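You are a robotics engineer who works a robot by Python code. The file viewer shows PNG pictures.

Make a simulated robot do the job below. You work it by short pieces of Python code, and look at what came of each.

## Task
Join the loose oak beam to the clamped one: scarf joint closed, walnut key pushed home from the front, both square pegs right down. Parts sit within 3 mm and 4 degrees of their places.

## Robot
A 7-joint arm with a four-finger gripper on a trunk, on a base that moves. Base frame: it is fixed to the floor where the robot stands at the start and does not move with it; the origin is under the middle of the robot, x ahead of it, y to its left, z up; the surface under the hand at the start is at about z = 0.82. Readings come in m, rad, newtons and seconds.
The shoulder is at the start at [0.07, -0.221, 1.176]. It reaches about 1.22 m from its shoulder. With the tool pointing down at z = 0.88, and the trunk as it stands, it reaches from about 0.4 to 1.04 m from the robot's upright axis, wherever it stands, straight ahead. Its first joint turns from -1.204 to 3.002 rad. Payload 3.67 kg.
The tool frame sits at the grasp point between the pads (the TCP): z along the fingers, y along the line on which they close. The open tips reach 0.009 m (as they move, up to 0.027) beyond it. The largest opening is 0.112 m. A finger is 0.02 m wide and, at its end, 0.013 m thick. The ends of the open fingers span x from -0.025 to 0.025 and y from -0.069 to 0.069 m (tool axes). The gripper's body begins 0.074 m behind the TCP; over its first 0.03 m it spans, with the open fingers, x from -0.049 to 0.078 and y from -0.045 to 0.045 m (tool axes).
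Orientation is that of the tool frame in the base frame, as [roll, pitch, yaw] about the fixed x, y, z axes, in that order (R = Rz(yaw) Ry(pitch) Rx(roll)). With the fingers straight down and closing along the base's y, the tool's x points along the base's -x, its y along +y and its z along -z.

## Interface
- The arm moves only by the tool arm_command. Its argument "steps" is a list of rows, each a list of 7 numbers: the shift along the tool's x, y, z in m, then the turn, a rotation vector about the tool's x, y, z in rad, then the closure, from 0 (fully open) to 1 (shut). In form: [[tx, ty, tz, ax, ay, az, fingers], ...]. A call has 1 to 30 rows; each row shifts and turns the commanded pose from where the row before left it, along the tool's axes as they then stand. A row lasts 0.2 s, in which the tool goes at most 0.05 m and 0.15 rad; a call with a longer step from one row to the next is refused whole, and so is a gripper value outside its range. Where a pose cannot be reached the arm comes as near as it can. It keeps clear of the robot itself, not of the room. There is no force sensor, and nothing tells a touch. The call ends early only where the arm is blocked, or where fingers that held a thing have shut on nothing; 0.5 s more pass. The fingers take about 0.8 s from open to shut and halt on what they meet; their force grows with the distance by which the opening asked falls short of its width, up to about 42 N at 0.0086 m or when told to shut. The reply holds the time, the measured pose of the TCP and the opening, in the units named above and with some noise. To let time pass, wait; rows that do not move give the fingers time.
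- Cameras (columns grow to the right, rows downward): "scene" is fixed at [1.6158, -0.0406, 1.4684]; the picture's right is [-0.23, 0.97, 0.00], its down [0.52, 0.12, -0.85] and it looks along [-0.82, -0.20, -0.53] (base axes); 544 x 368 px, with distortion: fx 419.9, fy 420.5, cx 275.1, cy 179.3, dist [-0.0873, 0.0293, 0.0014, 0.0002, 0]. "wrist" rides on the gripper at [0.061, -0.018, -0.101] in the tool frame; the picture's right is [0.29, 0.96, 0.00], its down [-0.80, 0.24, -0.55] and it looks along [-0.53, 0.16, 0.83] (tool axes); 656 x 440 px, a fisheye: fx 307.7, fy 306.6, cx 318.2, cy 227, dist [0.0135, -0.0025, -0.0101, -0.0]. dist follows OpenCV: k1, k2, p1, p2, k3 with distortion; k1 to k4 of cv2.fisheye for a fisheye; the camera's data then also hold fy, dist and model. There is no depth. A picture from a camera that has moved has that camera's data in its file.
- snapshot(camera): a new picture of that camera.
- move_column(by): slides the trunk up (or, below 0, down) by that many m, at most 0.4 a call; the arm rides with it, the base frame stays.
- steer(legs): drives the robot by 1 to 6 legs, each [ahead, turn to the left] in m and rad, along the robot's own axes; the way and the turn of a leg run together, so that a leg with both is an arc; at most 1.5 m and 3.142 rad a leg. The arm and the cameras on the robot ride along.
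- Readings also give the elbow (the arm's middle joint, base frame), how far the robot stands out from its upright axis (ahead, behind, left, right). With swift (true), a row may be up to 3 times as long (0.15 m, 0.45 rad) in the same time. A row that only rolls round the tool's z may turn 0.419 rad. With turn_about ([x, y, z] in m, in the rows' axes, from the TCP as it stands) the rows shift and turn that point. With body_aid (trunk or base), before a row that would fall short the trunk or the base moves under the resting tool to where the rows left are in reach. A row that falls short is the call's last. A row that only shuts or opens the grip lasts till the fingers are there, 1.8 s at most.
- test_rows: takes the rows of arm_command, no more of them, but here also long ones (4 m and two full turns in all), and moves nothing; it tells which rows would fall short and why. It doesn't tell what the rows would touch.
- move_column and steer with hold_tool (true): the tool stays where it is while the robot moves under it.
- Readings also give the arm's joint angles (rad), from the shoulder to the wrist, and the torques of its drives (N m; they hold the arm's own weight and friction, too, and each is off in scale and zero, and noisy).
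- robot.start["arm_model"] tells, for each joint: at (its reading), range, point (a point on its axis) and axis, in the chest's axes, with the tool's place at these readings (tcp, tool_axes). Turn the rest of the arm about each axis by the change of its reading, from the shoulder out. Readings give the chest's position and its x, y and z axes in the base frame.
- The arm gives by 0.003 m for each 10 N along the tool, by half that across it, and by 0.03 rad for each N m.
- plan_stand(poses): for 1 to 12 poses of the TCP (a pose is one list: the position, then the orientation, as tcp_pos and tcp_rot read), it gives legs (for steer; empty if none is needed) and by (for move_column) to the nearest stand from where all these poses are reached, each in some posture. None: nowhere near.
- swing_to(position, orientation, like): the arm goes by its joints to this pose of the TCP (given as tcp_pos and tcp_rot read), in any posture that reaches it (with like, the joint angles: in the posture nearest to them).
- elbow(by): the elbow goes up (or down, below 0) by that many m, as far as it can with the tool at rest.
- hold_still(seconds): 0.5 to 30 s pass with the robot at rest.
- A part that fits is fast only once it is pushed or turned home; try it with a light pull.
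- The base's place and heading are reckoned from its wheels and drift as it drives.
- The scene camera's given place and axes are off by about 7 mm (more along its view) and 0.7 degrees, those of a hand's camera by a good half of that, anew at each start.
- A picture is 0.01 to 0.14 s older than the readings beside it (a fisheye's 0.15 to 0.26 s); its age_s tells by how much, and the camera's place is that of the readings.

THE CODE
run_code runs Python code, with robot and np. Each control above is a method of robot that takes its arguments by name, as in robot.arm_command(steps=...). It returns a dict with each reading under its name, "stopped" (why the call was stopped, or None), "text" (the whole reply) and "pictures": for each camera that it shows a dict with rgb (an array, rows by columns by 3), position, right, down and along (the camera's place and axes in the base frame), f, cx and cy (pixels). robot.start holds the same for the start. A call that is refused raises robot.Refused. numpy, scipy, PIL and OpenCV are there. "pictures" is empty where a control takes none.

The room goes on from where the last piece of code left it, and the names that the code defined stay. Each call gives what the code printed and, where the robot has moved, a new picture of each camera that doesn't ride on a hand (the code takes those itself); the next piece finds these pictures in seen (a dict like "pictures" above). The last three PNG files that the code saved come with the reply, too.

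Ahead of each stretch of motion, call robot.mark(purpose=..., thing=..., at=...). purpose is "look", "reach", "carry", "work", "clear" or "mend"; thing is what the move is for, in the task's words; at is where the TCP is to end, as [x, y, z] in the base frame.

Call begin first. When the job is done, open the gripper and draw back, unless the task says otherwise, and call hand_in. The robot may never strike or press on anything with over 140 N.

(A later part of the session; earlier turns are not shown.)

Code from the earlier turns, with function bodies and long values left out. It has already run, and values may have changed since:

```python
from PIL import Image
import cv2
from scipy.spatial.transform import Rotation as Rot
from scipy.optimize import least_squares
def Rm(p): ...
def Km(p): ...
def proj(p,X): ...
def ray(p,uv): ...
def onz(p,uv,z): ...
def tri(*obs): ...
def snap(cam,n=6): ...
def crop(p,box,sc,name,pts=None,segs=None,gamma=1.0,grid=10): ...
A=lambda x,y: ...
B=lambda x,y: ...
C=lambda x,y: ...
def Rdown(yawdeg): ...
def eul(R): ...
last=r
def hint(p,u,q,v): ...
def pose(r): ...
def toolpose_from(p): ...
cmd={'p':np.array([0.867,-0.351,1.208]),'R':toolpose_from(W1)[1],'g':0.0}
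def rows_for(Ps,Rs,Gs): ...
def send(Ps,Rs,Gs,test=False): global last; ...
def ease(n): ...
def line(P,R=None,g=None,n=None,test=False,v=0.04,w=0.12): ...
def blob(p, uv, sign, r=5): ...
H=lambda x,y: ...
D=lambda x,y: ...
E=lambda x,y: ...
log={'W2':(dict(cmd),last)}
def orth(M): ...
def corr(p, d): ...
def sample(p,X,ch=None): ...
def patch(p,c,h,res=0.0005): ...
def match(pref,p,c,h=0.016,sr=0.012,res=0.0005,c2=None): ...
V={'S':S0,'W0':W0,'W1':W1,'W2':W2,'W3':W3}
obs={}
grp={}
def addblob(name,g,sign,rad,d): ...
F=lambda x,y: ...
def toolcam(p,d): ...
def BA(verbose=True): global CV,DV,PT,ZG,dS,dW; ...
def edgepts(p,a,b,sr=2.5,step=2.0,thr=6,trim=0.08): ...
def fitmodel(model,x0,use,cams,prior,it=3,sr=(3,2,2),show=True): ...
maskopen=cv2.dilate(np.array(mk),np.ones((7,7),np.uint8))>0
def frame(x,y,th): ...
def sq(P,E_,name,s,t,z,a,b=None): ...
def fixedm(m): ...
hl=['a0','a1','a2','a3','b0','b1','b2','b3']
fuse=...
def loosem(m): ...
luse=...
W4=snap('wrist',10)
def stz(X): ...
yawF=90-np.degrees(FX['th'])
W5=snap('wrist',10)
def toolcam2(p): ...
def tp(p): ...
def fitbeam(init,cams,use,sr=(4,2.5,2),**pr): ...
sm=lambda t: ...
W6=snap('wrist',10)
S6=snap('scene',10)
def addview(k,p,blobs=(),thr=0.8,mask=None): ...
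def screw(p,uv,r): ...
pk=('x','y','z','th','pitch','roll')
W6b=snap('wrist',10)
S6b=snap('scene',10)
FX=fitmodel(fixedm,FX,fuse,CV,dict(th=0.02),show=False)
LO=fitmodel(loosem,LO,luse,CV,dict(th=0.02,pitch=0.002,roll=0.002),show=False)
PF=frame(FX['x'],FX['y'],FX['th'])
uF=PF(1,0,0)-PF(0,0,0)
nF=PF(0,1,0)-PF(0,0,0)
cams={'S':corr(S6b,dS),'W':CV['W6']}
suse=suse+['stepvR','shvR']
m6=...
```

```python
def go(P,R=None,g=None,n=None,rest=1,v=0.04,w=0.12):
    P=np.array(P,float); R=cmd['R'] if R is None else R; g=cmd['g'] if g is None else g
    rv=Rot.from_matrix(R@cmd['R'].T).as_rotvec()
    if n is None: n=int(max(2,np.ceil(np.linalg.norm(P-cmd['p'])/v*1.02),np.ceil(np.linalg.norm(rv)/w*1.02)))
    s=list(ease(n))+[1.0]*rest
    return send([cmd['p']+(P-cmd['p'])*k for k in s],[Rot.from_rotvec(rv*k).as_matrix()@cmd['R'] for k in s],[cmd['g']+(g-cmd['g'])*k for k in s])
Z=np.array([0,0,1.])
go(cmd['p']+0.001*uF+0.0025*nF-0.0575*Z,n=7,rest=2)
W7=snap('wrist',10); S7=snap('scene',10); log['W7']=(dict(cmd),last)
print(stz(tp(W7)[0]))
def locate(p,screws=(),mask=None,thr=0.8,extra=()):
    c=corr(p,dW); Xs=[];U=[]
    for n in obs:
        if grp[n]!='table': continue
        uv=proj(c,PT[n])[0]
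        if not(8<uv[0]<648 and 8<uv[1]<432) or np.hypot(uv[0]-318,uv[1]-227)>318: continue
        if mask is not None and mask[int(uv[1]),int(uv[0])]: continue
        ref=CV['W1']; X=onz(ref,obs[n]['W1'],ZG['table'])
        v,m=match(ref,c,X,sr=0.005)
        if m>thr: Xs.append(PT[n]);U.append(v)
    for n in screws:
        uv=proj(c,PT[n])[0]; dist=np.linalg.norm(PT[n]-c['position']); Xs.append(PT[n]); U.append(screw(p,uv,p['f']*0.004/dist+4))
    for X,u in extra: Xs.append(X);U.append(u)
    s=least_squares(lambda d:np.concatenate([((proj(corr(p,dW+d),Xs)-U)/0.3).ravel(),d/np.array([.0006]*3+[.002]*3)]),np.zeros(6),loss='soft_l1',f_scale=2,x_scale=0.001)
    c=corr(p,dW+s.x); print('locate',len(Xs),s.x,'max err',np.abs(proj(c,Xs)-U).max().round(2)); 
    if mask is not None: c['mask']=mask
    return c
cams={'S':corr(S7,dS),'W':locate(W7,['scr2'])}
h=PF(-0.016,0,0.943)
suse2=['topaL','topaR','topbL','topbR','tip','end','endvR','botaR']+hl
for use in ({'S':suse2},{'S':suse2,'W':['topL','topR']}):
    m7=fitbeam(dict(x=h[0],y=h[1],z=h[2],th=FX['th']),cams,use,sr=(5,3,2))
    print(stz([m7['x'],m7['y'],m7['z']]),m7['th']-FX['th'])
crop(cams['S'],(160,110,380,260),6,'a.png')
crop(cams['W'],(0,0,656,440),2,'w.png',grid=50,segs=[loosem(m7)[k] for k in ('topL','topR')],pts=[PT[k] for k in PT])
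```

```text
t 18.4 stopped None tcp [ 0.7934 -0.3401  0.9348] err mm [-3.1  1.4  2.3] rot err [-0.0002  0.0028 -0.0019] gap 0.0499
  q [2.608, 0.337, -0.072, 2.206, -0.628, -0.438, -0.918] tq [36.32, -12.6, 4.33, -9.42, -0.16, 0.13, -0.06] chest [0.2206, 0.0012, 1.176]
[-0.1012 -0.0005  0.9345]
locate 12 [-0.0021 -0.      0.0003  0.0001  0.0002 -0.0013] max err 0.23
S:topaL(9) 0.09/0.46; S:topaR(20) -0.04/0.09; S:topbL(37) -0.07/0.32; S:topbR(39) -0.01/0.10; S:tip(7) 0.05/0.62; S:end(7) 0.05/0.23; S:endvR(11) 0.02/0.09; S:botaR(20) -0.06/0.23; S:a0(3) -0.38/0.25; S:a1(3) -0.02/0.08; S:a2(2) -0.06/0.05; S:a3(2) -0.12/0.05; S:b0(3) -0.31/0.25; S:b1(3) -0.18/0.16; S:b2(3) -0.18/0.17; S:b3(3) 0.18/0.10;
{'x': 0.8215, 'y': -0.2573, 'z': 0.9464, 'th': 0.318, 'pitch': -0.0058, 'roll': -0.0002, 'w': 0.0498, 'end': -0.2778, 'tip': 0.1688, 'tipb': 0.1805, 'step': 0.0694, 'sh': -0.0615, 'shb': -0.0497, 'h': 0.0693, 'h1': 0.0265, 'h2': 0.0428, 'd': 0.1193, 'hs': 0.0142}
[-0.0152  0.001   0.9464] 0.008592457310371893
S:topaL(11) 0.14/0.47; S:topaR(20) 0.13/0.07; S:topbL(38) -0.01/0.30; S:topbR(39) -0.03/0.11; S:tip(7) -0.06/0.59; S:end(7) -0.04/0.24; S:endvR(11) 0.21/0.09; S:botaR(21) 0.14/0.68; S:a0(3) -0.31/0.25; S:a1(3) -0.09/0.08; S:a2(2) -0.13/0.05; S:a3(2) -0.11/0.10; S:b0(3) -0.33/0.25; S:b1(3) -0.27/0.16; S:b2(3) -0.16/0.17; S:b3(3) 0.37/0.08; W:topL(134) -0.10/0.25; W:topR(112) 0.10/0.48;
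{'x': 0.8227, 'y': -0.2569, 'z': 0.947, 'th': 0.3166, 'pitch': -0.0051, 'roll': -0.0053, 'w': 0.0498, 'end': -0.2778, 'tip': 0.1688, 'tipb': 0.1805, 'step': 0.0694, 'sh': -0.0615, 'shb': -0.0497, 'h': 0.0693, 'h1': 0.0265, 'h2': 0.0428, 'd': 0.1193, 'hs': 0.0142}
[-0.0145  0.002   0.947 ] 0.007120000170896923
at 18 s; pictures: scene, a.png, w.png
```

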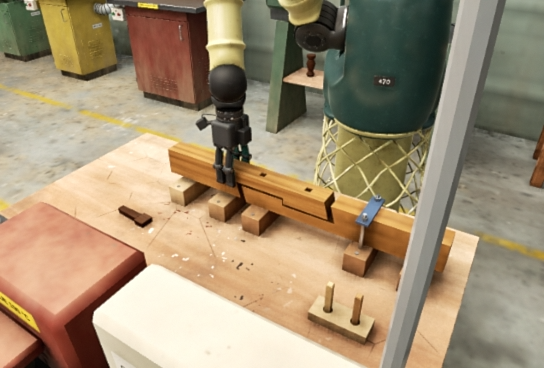

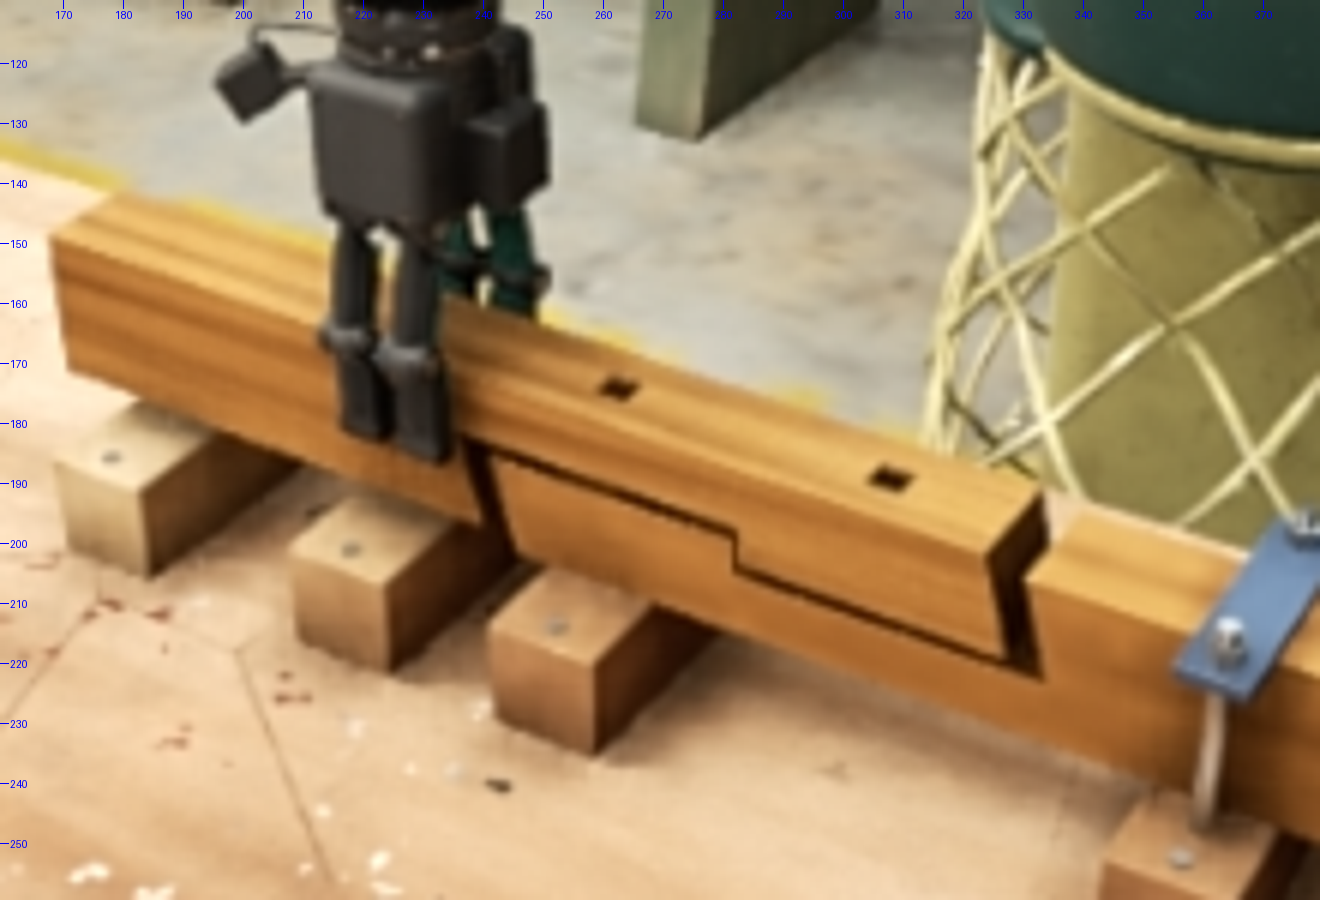

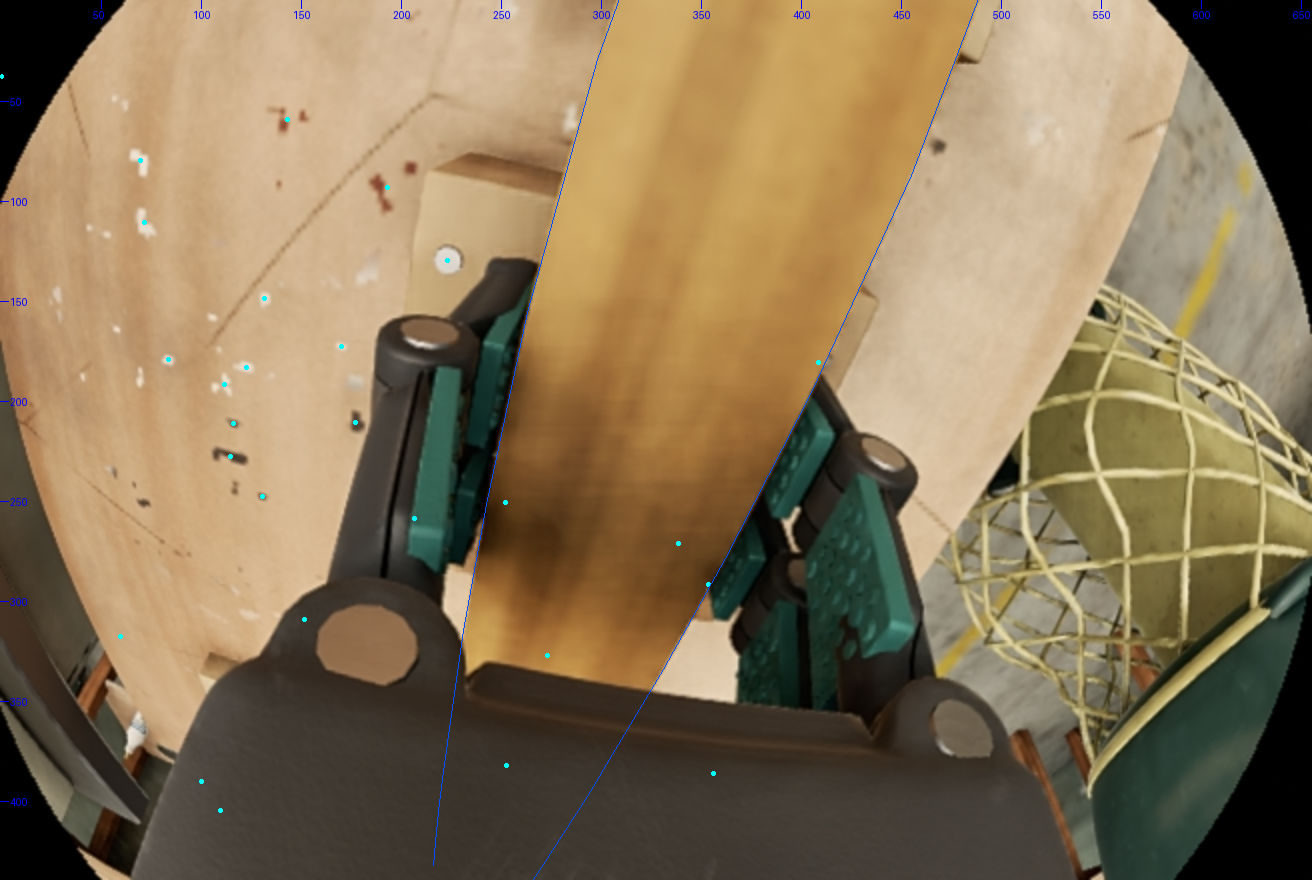

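```python
Rz=lambda a:Rot.from_euler('z',a).as_matrix()
P0=cmd['p'].copy(); R0=cmd['R'].copy()
Ps=[P0+a*uF+b*nF+c*Z for a,b,c in [(0,-0.0005,-0.003),(0.001,-0.001,-0.0055),(0.004,-0.001,-0.0065),(0.008,-0.001,-0.0068),(0.010,-0.001,-0.0068),(0.010,-0.001,-0.0068)]]
Rs=[Rz(a)@R0 for a in (0.004,0.007,0.007,0.007,0.007,0.007)]
send(Ps,Rs,[1.0]*6)
def beamcheck(s0,z0=0.9395):
    global Wc,Sc,mc,cams
    Wc=snap('wrist',10); Sc=snap('scene',10)
    print('tcp',stz(tp(Wc)[0]))
    cams={'S':corr(Sc,dS),'W':locate(Wc,['scr2'])}
    h=PF(s0,0,z0)
    us=[k for k in suse2 if k!='tip']
    for use in ({'S':us},{'S':us,'W':['topL','topR']}):
        mc=fitbeam(dict(x=h[0],y=h[1],z=h[2],th=FX['th'],roll=0),cams,use,sr=(4,3,2),roll=0.004)
        print(stz([mc['x'],mc['y'],mc['z']]),mc['th']-FX['th'])
    crop(cams['S'],(160,110,380,260),6,'a.png')
beamcheck(-0.005)
```

```text
t 20.0 stopped None tcp [ 0.7969 -0.3316  0.9284] err mm [-1.7  0.1  2.7] rot err [0.0011 0.0034 0.0001] gap 0.0499
  q [2.588, 0.325, -0.058, 2.204, -0.627, -0.422, -0.909] tq [36.37, -12.66, 4.58, -9.54, -0.12, 0.07, 0.01] chest [0.2207, 0.0013, 1.176]
tcp [-0.0921  0.0001  0.9287]
locate 12 [-0.0006 -0.0001  0.0007  0.0003  0.0006  0.0003] max err 0.38
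S:topaL(20) -0.20/0.42; S:topaR(20) 0.07/0.08; S:topbL(30) 0.05/0.10; S:topbR(39) 0.04/0.10; S:end(7) -0.27/0.14; S:endvR(11) 0.04/0.11; S:botaR(23) -0.00/0.36; S:a0(2) -0.36/0.10; S:a1(3) -0.01/0.14; S:a2(2) -0.18/0.15; S:a3(3) 0.01/0.14; S:b0(3) -0.34/0.10; S:b1(3) 0.10/0.08; S:b2(3) -0.05/0.13; S:b3(3) -0.00/0.14;
{'x': 0.8205, 'y': -0.2489, 'z': 0.9378, 'th': 0.3081, 'pitch': -0.0049, 'roll': -0.0025, 'w': 0.0498, 'end': -0.2778, 'tip': 0.1688, 'tipb': 0.1805, 'step': 0.0694, 'sh': -0.0615, 'shb': -0.0497, 'h': 0.0693, 'h1': 0.0265, 'h2': 0.0428, 'd': 0.1193, 'hs': 0.0142}
[-0.0075 -0.0025  0.9378] -0.0013414369376273938
S:topaL(20) -0.41/0.42; S:topaR(20) -0.01/0.08; S:topbL(31) -0.17/0.32; S:topbR(39) -0.05/0.10; S:end(7) 0.04/0.13; S:endvR(11) 0.23/0.10; S:botaR(23) -0.00/0.39; S:a0(2) -0.52/0.05; S:a1(3) -0.14/0.13; S:a2(2) -0.08/0.15; S:a3(3) 0.03/0.17; S:b0(3) -0.55/0.14; S:b1(3) -0.26/0.13; S:b2(3) 0.05/0.13; S:b3(3) 0.25/0.14; W:topL(139) 0.19/0.33; W:topR(112) -0.09/0.44;
{'x': 0.8239, 'y': -0.2475, 'z': 0.9403, 'th': 0.3081, 'pitch': -0.0048, 'roll': 0.0033, 'w': 0.0498, 'end': -0.2778, 'tip': 0.1688, 'tipb': 0.1805, 'step': 0.0694, 'sh': -0.0615, 'shb': -0.0497, 'h': 0.0693, 'h1': 0.0265, 'h2': 0.0428, 'd': 0.1193, 'hs': 0.0142}
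[-0.0052  0.0004  0.9403] -0.0013095446723934145
at 20 s; pictures: scene, a.png
```

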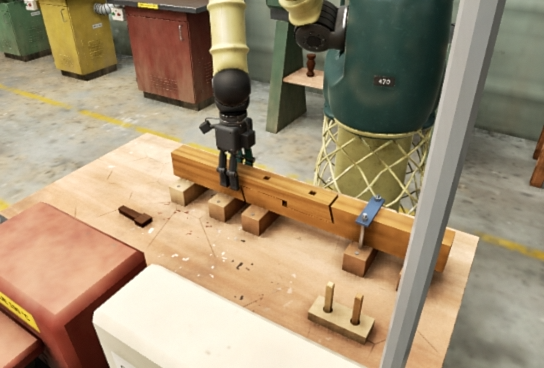

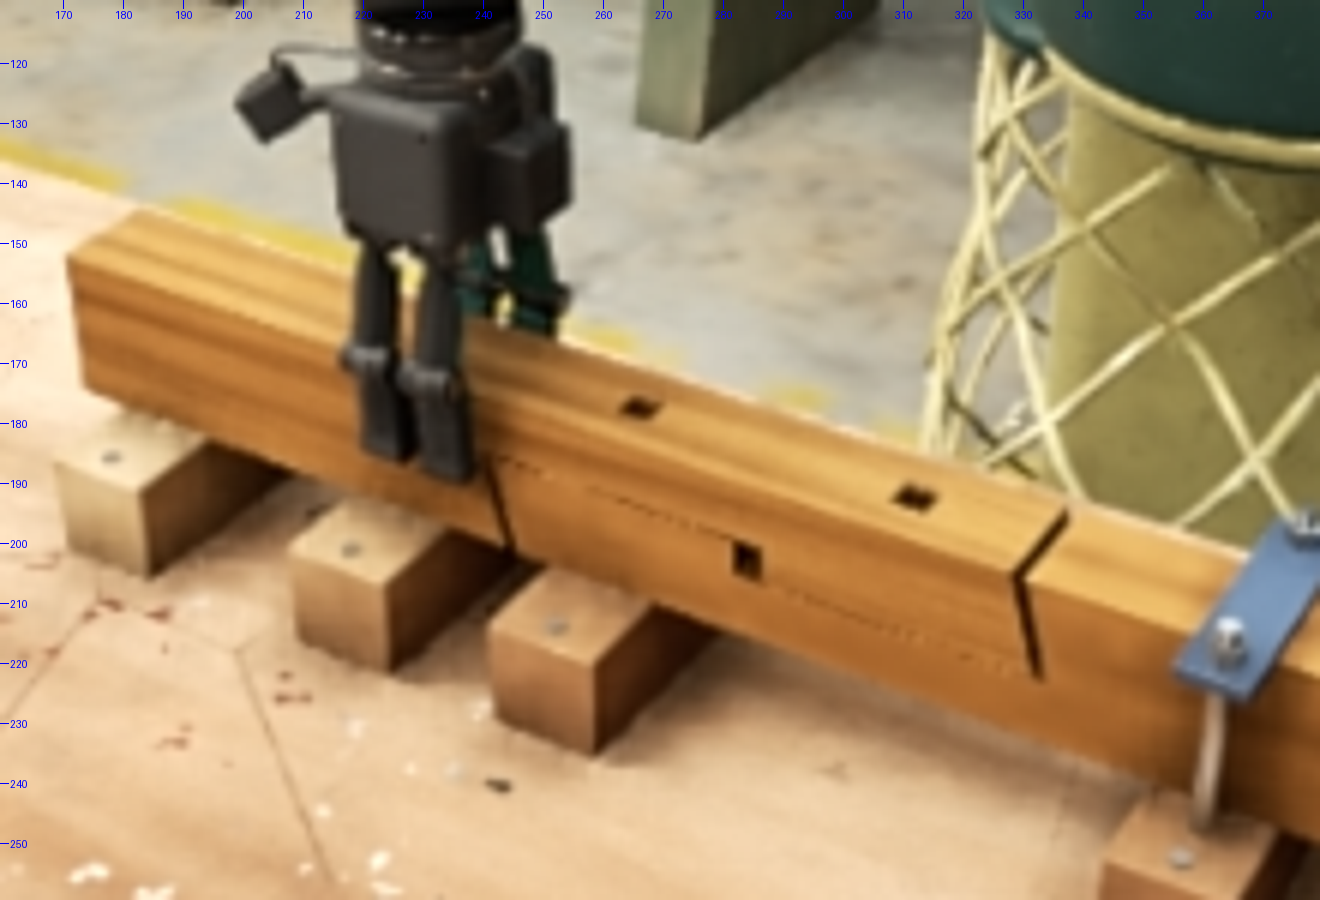

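```python
robot.mark(purpose='work',thing='loose oak beam',at=[float(v) for v in PF(-0.087,0,0.927)])
go(cmd['p']+0.0072*uF-0.002*Z,n=3,rest=2)
beamcheck(0.0)
```

```text
t 21.0 stopped None tcp [ 0.7979 -0.326   0.926 ] err mm [-2.9 -1.2  2.3] rot err [ 0.0017  0.0022 -0.0029] gap 0.0499
  q [2.581, 0.318, -0.049, 2.203, -0.623, -0.419, -0.902] tq [36.89, -9.35, 6.62, -8.83, 0.24, 0.84, -0.24] chest [0.2206, 0.0009, 1.176]
tcp [-0.0858 -0.0008  0.9251]
locate 12 [-0.0012  0.0001 -0.0004 -0.0006  0.0001 -0.0017] max err 0.34
S:topaL(17) -0.15/0.38; S:topaR(20) 0.00/0.08; S:topbL(29) -0.01/0.11; S:topbR(39) 0.04/0.10; S:end(7) -0.11/0.13; S:endvR(11) 0.09/0.09; S:botaR(23) 0.01/0.31; S:a0(2) -0.74/0.20; S:a1(3) 0.08/0.17; S:a2(3) -0.14/0.21; S:a3(3) -0.08/0.12; S:b0(3) -0.22/0.29; S:b1(3) 0.03/0.13; S:b2(3) -0.06/0.13; S:b3(3) 0.08/0.13;
{'x': 0.8228, 'y': -0.2436, 'z': 0.9371, 'th': 0.31, 'pitch': 0.0005, 'roll': -0.0016, 'w': 0.0498, 'end': -0.2778, 'tip': 0.1688, 'tipb': 0.1805, 'step': 0.0694, 'sh': -0.0615, 'shb': -0.0497, 'h': 0.0693, 'h1': 0.0265, 'h2': 0.0428, 'd': 0.1193, 'hs': 0.0142}
[-0.0018 -0.0019  0.9371] 0.0005938502634771359
S:topaL(17) -0.09/0.41; S:topaR(20) 0.09/0.07; S:topbL(30) 0.04/0.10; S:topbR(39) 0.02/0.11; S:end(7) -0.07/0.13; S:endvR(11) 0.32/0.10; S:botaR(23) 0.11/0.32; S:a0(2) -0.73/0.15; S:a1(3) -0.02/0.17; S:a2(3) -0.12/0.21; S:a3(3) 0.02/0.12; S:b0(3) -0.26/0.30; S:b1(3) -0.23/0.12; S:b2(3) -0.04/0.13; S:b3(3) 0.23/0.14; W:topL(140) -0.10/0.40; W:topR(112) 0.06/0.48;
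{'x': 0.8253, 'y': -0.2428, 'z': 0.9386, 'th': 0.309, 'pitch': 0.0007, 'roll': -0.0018, 'w': 0.0498, 'end': -0.2778, 'tip': 0.1688, 'tipb': 0.1805, 'step': 0.0694, 'sh': -0.0615, 'shb': -0.0497, 'h': 0.0693, 'h1': 0.0265, 'h2': 0.0428, 'd': 0.1193, 'hs': 0.0142}
[-0.0002  0.0002  0.9386] -0.000489959678299956
at 21 s; pictures: scene, a.png
```

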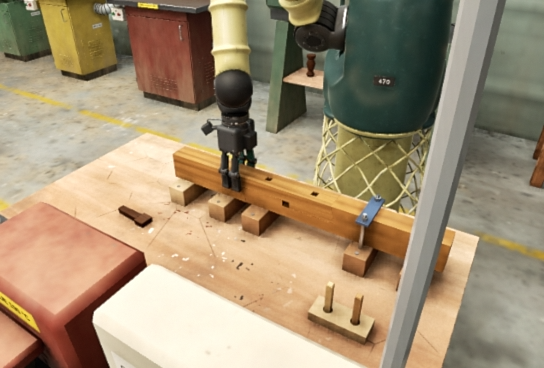

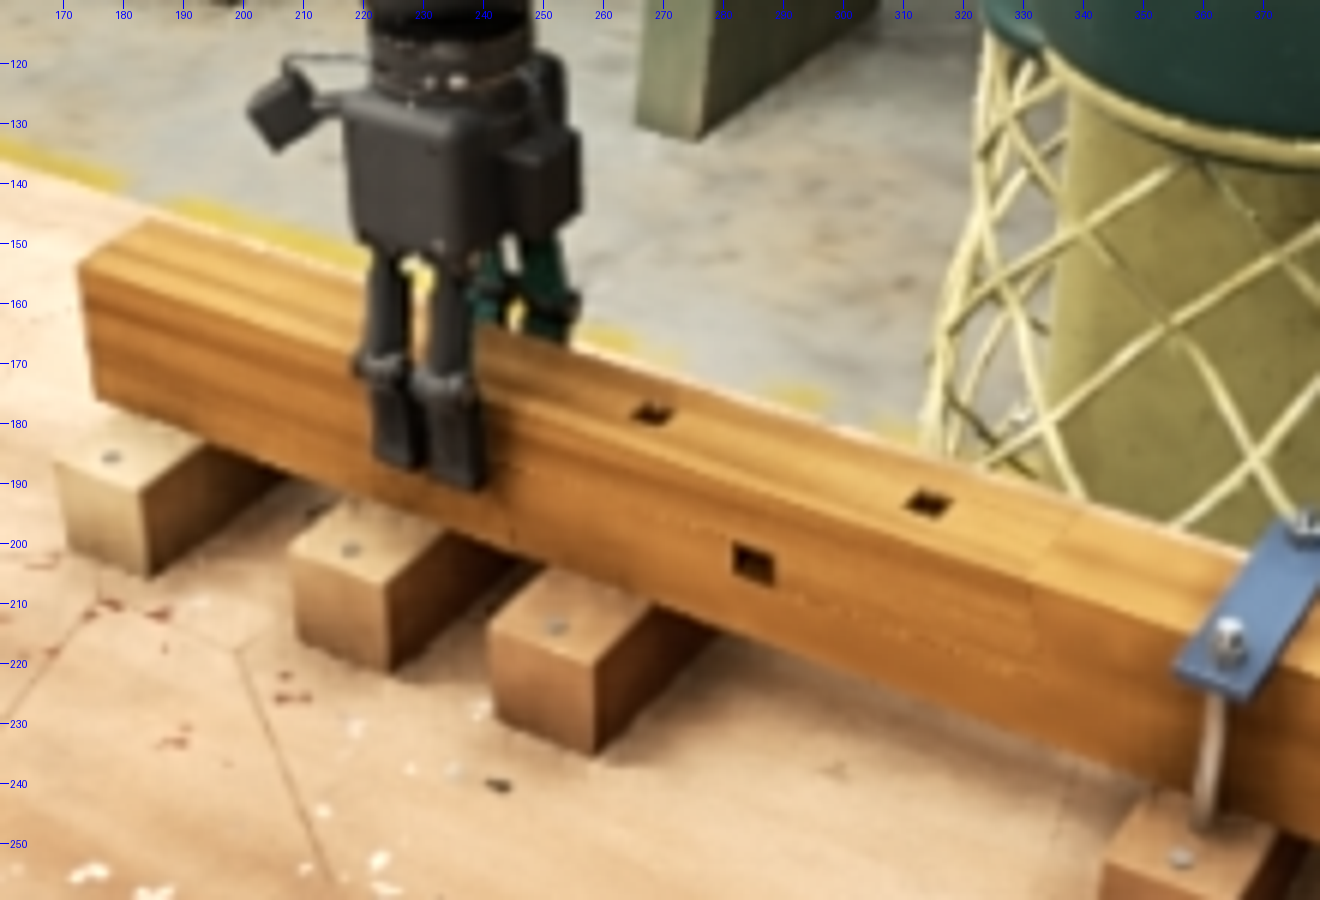

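```python
crop(CV['W1'],(140,50,215,110),16,'a.png',gamma=0.7,grid=5)
crop(CV['S']|{'rgb':Sc['rgb']},(110,198,160,232),24,'b.png',gamma=0.6,grid=5)
crop(CV['W3'],(165,240,225,300),14,'c.png',gamma=0.7,grid=5)
for u in [(197,147),(215,110),(232,113),(388,198),(358,253),(353,268),(403,185),(472,228),(425,311)]:
    print(u,onz(CV['W1'],D(*u),ZG['table']+0.015))
```

```text
(197, 147) [ 0.8871 -0.6229  0.8354]
(215, 110) [ 0.8739 -0.618   0.8354]
(232, 113) [ 0.8742 -0.6115  0.8354]
(388, 198) [ 0.8944 -0.5507  0.8354]
(358, 253) [ 0.9142 -0.5582  0.8354]
(353, 268) [ 0.9194 -0.5592  0.8354]
(403, 185) [ 0.8894 -0.5463  0.8354]
(472, 228) [ 0.8993 -0.5205  0.8354]
(425, 311) [ 0.9293 -0.5317  0.8354]
at 21 s; pictures: a.png, b.png, c.png
```

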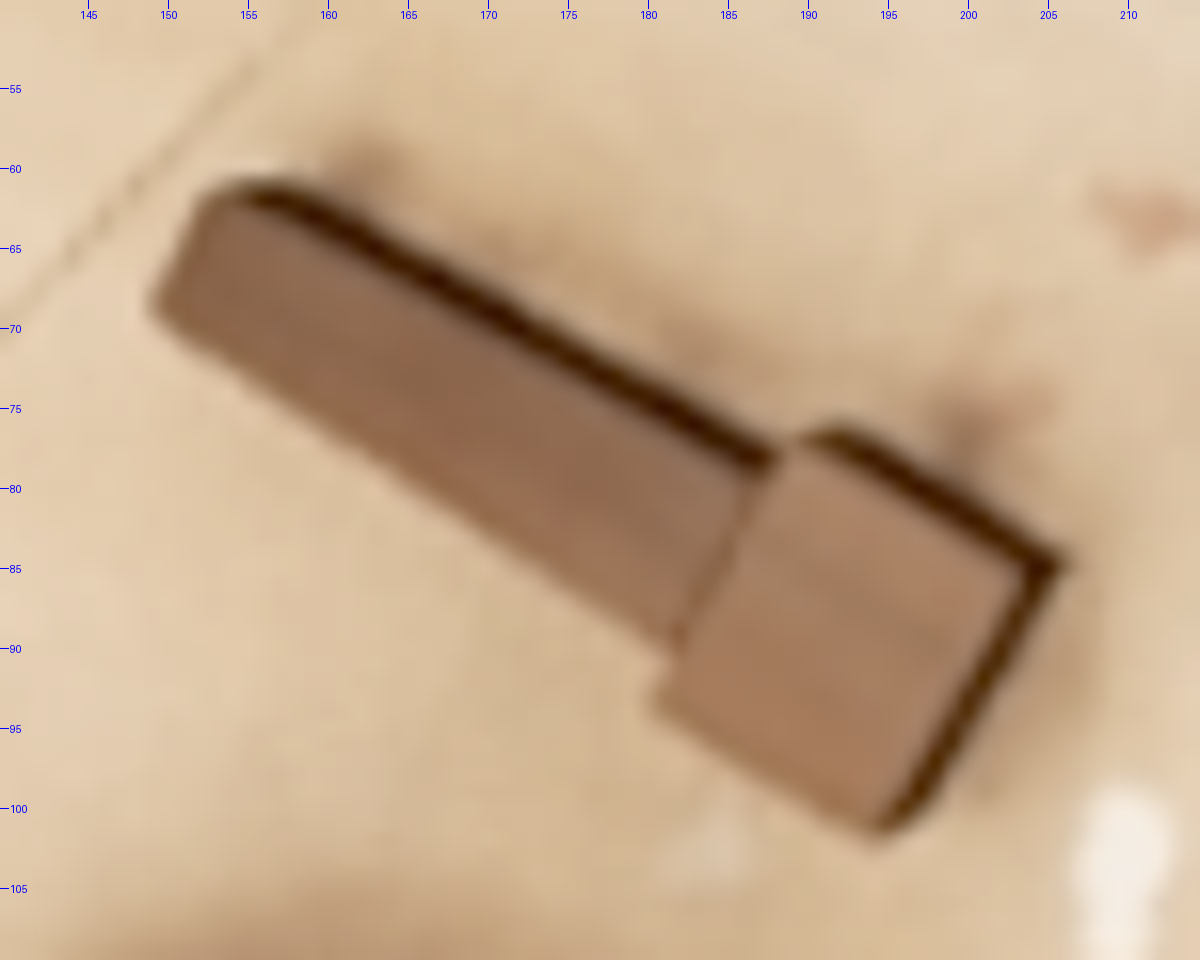

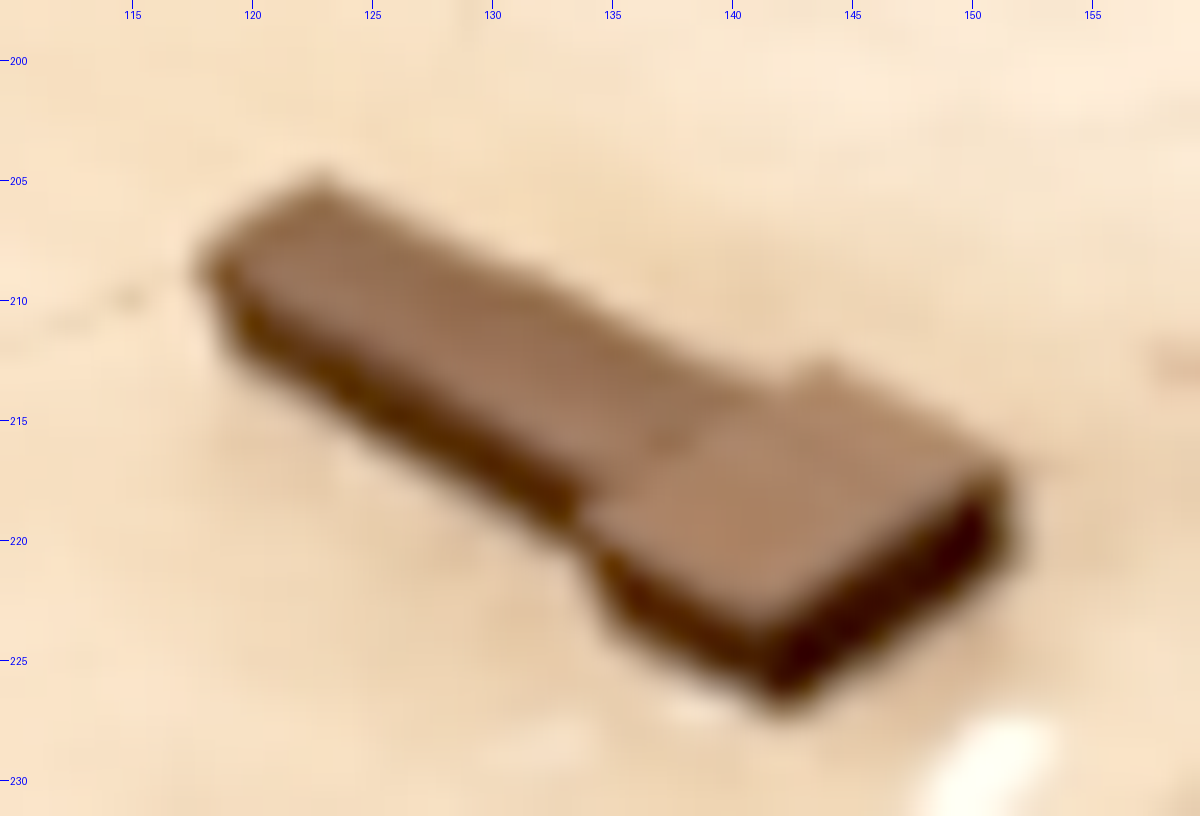

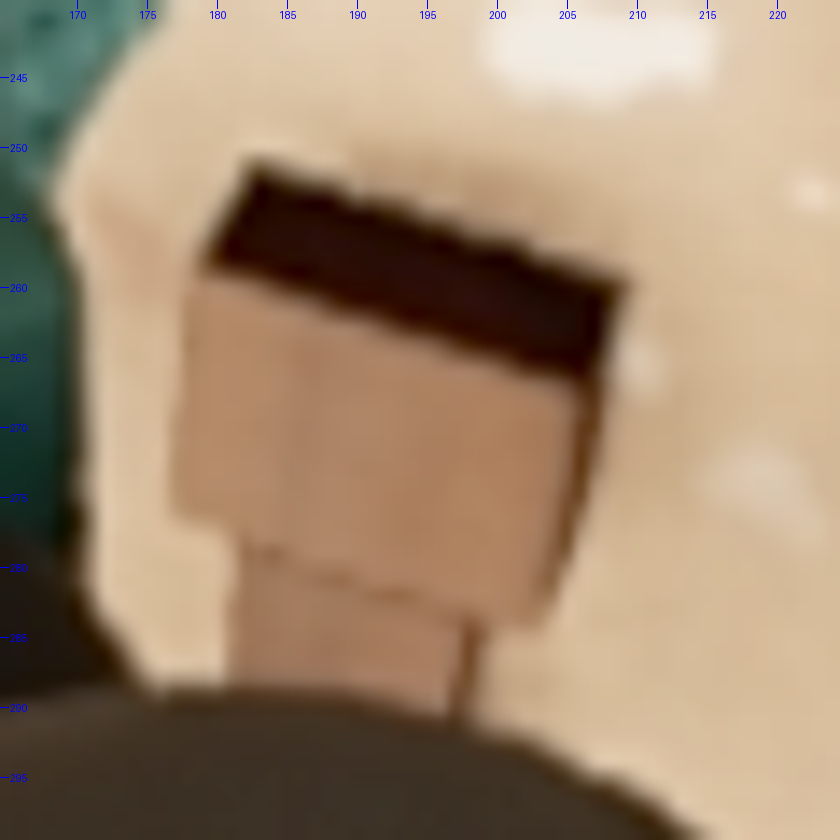

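```python
def keym(m):
    # origin: middle of the shoulder, on the top face; s runs to the tip
    P0=frame(0,0,m['th']); u=P0(1,0,0); n=P0(0,1,0)
    Q=Rot.from_rotvec(n*m['pitch']+u*m['roll']).as_matrix(); o=np.array([m['x'],m['y'],m['z']])
    P=lambda s,t,z:o+Q@P0(s,t,z); E_={}; h=m['h']
    for nm,g in (('L',-.5),('R',.5)):
        E_['ht'+nm]=(P(-m['hl'],g*m['hw'],0),P(0,g*m['hw'],0)); E_['hb'+nm]=(P(-m['hl'],g*m['hw'],-h),P(0,g*m['hw'],-h))
        E_['st'+nm]=(P(0,g*m['w0'],0),P(m['L'],g*m['w1'],0)); E_['sb'+nm]=(P(0,g*m['w0'],-h),P(m['L'],g*m['w1'],-h))
        E_['ev'+nm]=(P(-m['hl'],g*m['hw'],0),P(-m['hl'],g*m['hw'],-h))
        E_['sh'+nm]=(P(0,g*m['hw'],0),P(0,g*m['w0'],0))
    E_['et']=(P(-m['hl'],-m['hw']/2,0),P(-m['hl'],m['hw']/2,0)); E_['eb']=(P(-m['hl'],-m['hw']/2,-h),P(-m['hl'],m['hw']/2,-h))
    E_['tip']=(P(m['L'],-m['w1']/2,0),P(m['L'],m['w1']/2,0))
    return E_
k0=dict(x=0.9043,y=-0.5535,z=ZG['table']+0.0145,th=np.radians(199.7),pitch=0,roll=0,hl=0.029,hw=0.032,w0=0.021,w1=0.015,L=0.07,h=0.0145)
Sk=corr(Sc,dS)
kc={'S':Sk,'W1':CV['W1'],'W3':CV['W3'],'W2':CV['W2']}
kuse={'S':['htL','htR','stL','stR','hbL','sbL','et','eb','tip'],'W1':['htL','htR','stL','stR','hbR','sbR','et','eb','tip'],'W3':['htL','htR','et','eb','evL','evR','shL','shR'],'W2':['et','eb','htL']}
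KY=fitmodel(keym,k0,kuse,kc,dict(th=0.03,pitch=0.001,roll=0.001),sr=(1.6,1.3,1.2))
crop(CV['W1'],(140,50,215,110),12,'a.png',gamma=0.7,grid=5,segs=keym(KY).values())
def slotm(m,t=0.0249):
    c=[PF(m['s0'],t,m['z0']),PF(m['s1'],t,m['z0']),PF(m['s1'],t,m['z1']),PF(m['s0'],t,m['z1'])]
    return {str(i):(c[i],c[(i+1)%4]) for i in range(4)}
fitmodel(slotm,dict(s0=0.051,s1=0.068,z0=0.896,z1=0.912),{'S':list('0123')},{'S':Sk},{})
print(stz([KY['x'],KY['y'],KY['z']]))
```

```text
S:htL(3) 0.08/0.05; S:htR(4) -0.05/0.12; S:stL(9) 0.09/0.09; S:stR(10) 0.09/0.08; S:hbL(4) -0.12/0.16; S:sbL(10) 0.04/0.22; S:et(6) -0.20/0.10; S:eb(6) -0.09/0.07; S:tip(3) -0.41/0.12; W1:htL(8) -0.01/0.14; W1:htR(7) -0.09/0.07; W1:stL(19) -0.00/0.07; W1:stR(18) -0.10/0.05; W1:hbR(8) 0.07/0.08; W1:sbR(19) -0.00/0.07; W1:et(8) -0.01/0.07; W1:eb(9) -0.21/0.00; W1:tip(4) 0.12/0.08; W3:htL(5) -0.13/0.46; W3:htR(6) -0.04/0.19; W3:et(14) 0.20/0.11; W3:eb(14) 0.01/0.15; W3:evL(2) -0.37/0.10; W3:shL(3) -0.12/0.05; W3:shR(2) -0.28/0.30; W2:et(10) -0.06/0.13; W2:eb(11) 0.00/0.11; W2:htL(7) -0.02/0.09;
{'x': 0.9051, 'y': -0.5546, 'z': 0.8352, 'th': 3.4994, 'pitch': -0.0007, 'roll': 0.0001, 'hl': 0.0296, 'hw': 0.0333, 'w0': 0.021, 'w1': 0.0162, 'L': 0.0707, 'h': 0.0136}
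S:0(3) 0.00/0.16; S:1(3) -0.00/0.16; S:2(3) 0.09/0.14; S:3(3) 0.06/0.09;
{'s0': 0.0501, 's1': 0.0681, 'z0': 0.897, 'z1': 0.9119}
[-0.2729  0.1712  0.8352]
at 21 s; pictures: a.png
```

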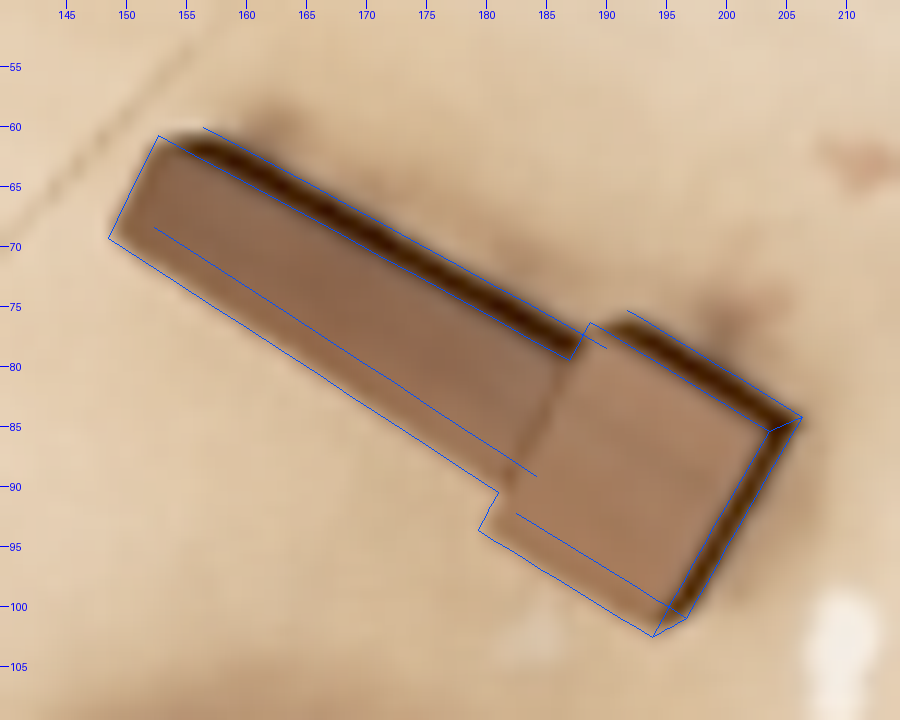

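```python
cmd['p']=cmd['p']+np.array([-0.0018,0.0003,0.002])
PK=frame(KY['x'],KY['y'],KY['th']); yawK=90-np.degrees(KY['th'])
GK=PK(-0.028,0,0.8497)
robot.mark(purpose='clear',thing='loose oak beam',at=[float(v) for v in cmd['p']+0.075*Z])
send([cmd['p']],[cmd['R']],[0.35])
Pa=cmd['p'].copy(); Pb=PK(-0.028,0,0.89); y0=yawF+np.degrees(0.007)
N=30; i=np.arange(1,N+1)
wv=np.clip(np.minimum((i-3)/4,(N+1-i)/5),0,1); ya=np.cumsum(wv)/wv.sum()
print('max turn',np.radians(y0-yawK)/wv.sum())
Ps=[];Rs=[];Gs=[]
for k,y in zip(i,ya):
    P=Pa+(Pb-Pa)*sm((k-3)/24); P[2]=Pa[2]+(1.005-Pa[2])*sm(k/4.5)+(Pb[2]-1.005)*sm((k-14)/16)
    Ps.append(P); Rs.append(Rdown(y0+(yawK-y0)*y)); Gs.append(0.35+0.1*sm((k-8)/3))
robot.mark(purpose='reach',thing='walnut key',at=[float(v) for v in GK])
t=robot.test_rows(steps=rows_for(Ps,Rs,Gs))['text']; print(t)
if 'every row is in reach' in t:
    send(Ps,Rs,Gs)
    r=robot.hold_still(seconds=0.5); print(r['tcp_pos'],r['tcp_rot'])
    W8=snap('wrist',10); S8=snap('scene',10)
    c8=locate(W8)
    crop(c8,(0,0,656,440),2,'w.png',grid=50,segs=keym(KY).values(),pts=[PT[k] for k in PT])
    crop(corr(S8,dS),(160,110,380,260),6,'a.png')
```

```text
t 22.5 stopped None tcp [ 0.7987 -0.3245  0.925 ] err mm [-0.3  0.  -0.7] rot err [ 0.0036  0.0016 -0.0029] gap 0.0728
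  q [2.578, 0.318, -0.045, 2.201, -0.621, -0.419, -0.902] tq [32.87, -10.62, 3.2, -8.2, -0.27, 0.22, -0.08] chest [0.2212, 0.0011, 1.1774]
max turn 0.13608955517498605
every row is in reach
t 28.7 stopped None tcp [ 0.9135 -0.5275  0.8898] err mm [-1.4  0.9 -0.2] rot err [-0.0037 -0.0014 -0.002 ] gap 0.0613
  q [2.246, 0.082, -0.546, 1.751, 0.635, -0.651, 0.981] tq [43.95, -9.15, -8.81, -10.2, -0.19, 0.23, -0.08] chest [0.2214, 0.0011, 1.1774]
[0.9134, -0.5277, 0.8897] [3.139, 0.003, 1.213]
locate 3 [-0.0005 -0.0017 -0.0017  0.0029 -0.0001  0.0011] max err 0.4
at 29 s; pictures: scene, w.png, a.png
```

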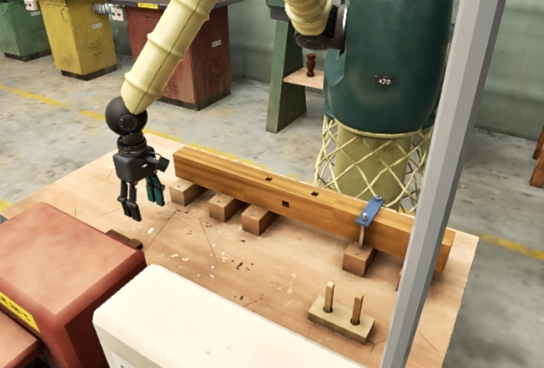

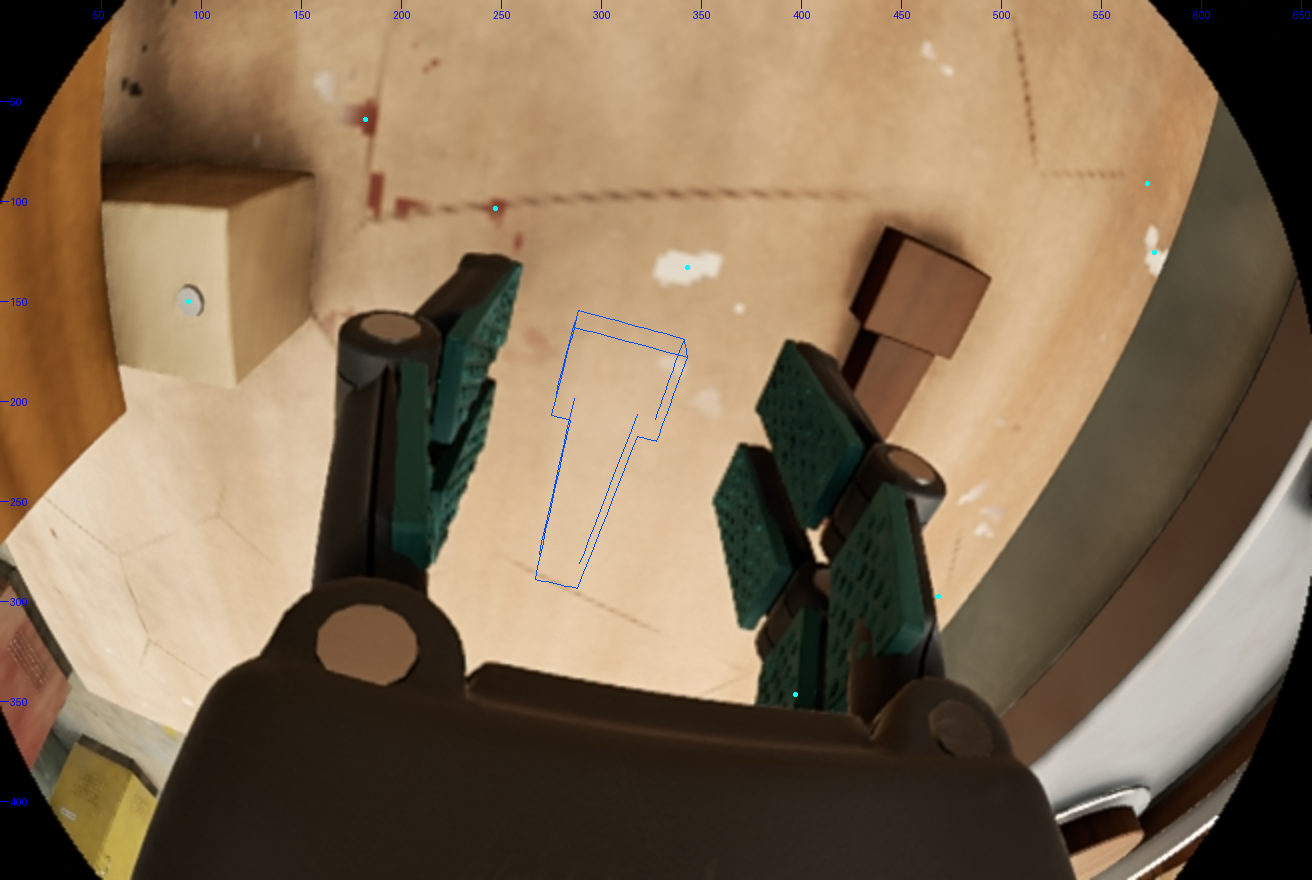

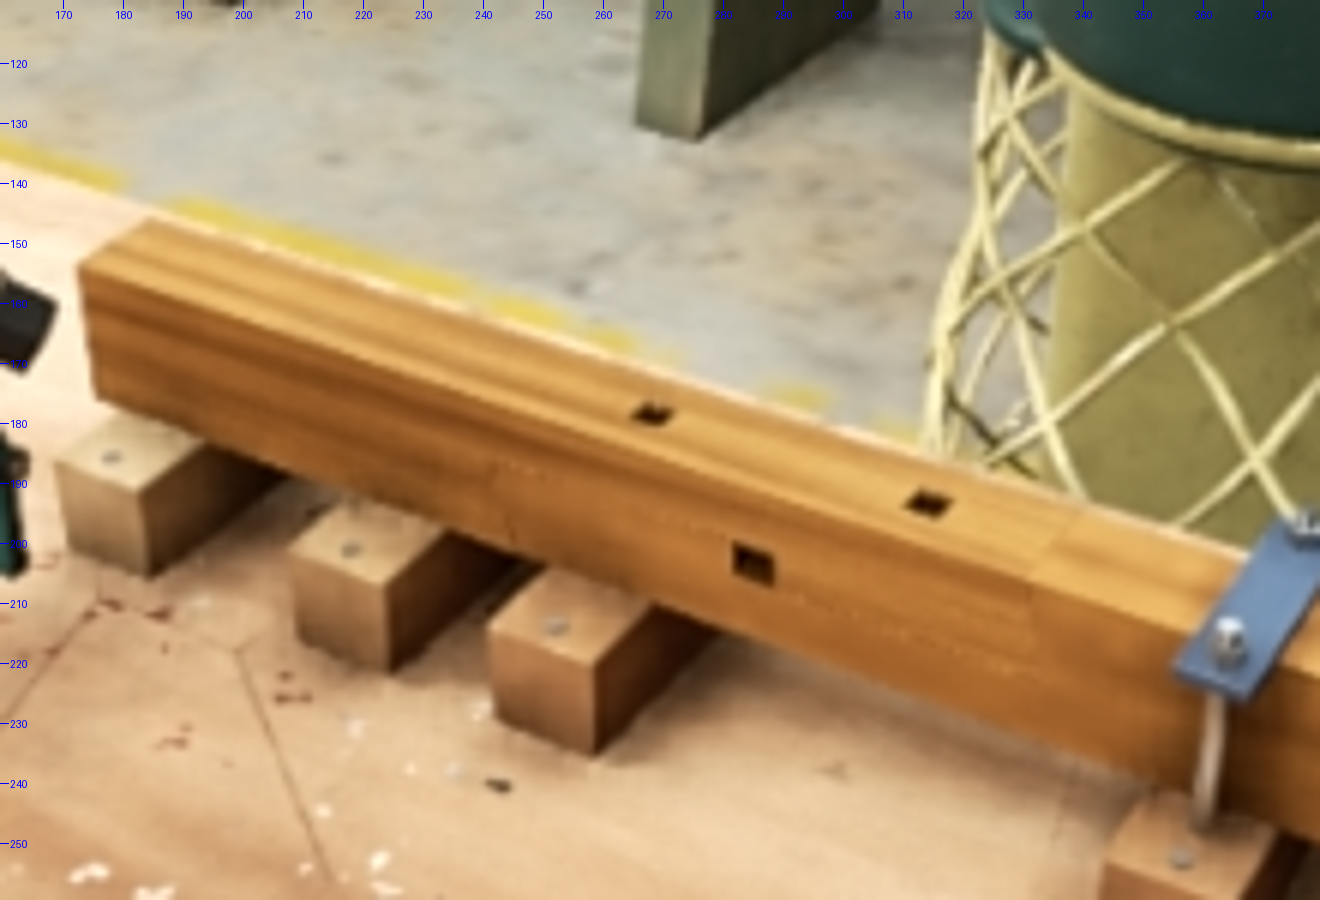

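```python
c8=locate(W8,['scr1'])
zt=KY['z']
cs=[onz(c8,H(*u),zt) for u in [(904,234),(991,277),(951,359),(864,325)]]
print(np.array(cs))
o=(cs[2]+cs[3])/2; d=(cs[2]+cs[3]-cs[0]-cs[1]); th=np.arctan2(d[0],d[1])%(2*np.pi); print(o,np.degrees(th))
m=np.zeros((440,656),np.uint8); cv2.fillPoly(m,[np.array([(750,410),(785,335),(835,350),(890,435),(950,480),(950,880),(700,880),(710,500)])//2],1); c8['mask']=cv2.dilate(m,np.ones((5,5),np.uint8))>0
k1=dict(KY); k1.update(x=o[0],y=o[1],th=th)
K8=fitmodel(keym,k1,{'W':['htL','htR','stL','stR','hbR','sbR','et','shL','shR'],'S':['htR','stR','et','eb']},{'W':c8,'S':corr(S8,dS)},dict(th=0.05,pitch=0.001,roll=0.001,z=0.0005,L=1e-4,w1=3e-4,h=0.001),sr=(3,2,1.5))
print(np.degrees(K8['th']),stz([K8['x'],K8['y'],K8['z']]))
crop(c8,(400,100,510,230),8,'a.png',segs=keym(K8).values(),gamma=0.7)
df=np.abs(S8['rgb'].astype(int)-Sc['rgb'].astype(int)).max(2)
Image.fromarray(np.clip(df*3,0,255).astype(np.uint8)).resize((1088,736)).save('b.png')
```

```text
locate 4 [-0.0005 -0.0018 -0.0019  0.0021 -0.0005  0.0013] max err 0.34
[[ 0.9929 -0.497   0.8352]
 [ 1.0236 -0.5091  0.8352]
 [ 1.014  -0.5363  0.8352]
 [ 0.983  -0.5245  0.8352]]
[ 0.9985 -0.5304  0.8352] 199.5783014942059
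W:htL(23) 0.02/0.08; W:htR(25) -0.09/0.16; W:stL(18) -0.10/0.06; W:stR(8) 0.09/0.08; W:hbR(23) 0.09/0.05; W:sbR(8) -0.22/0.09; W:et(13) -0.22/0.97; W:shL(3) -0.19/0.17; W:shR(4) -0.09/0.16; S:htR(4) 0.00/0.15; S:stR(11) 0.05/0.06; S:et(4) -0.02/0.16; S:eb(6) 0.97/0.52;
{'x': 0.9984, 'y': -0.5311, 'z': 0.8353, 'th': 3.4964, 'pitch': -0.0011, 'roll': -0.0001, 'hl': 0.0297, 'hw': 0.033, 'w0': 0.0211, 'w1': 0.0161, 'L': 0.0707, 'h': 0.0145}
200.33133405861702 [-0.2221  0.2529  0.8353]
at 29 s; pictures: a.png, b.png
```

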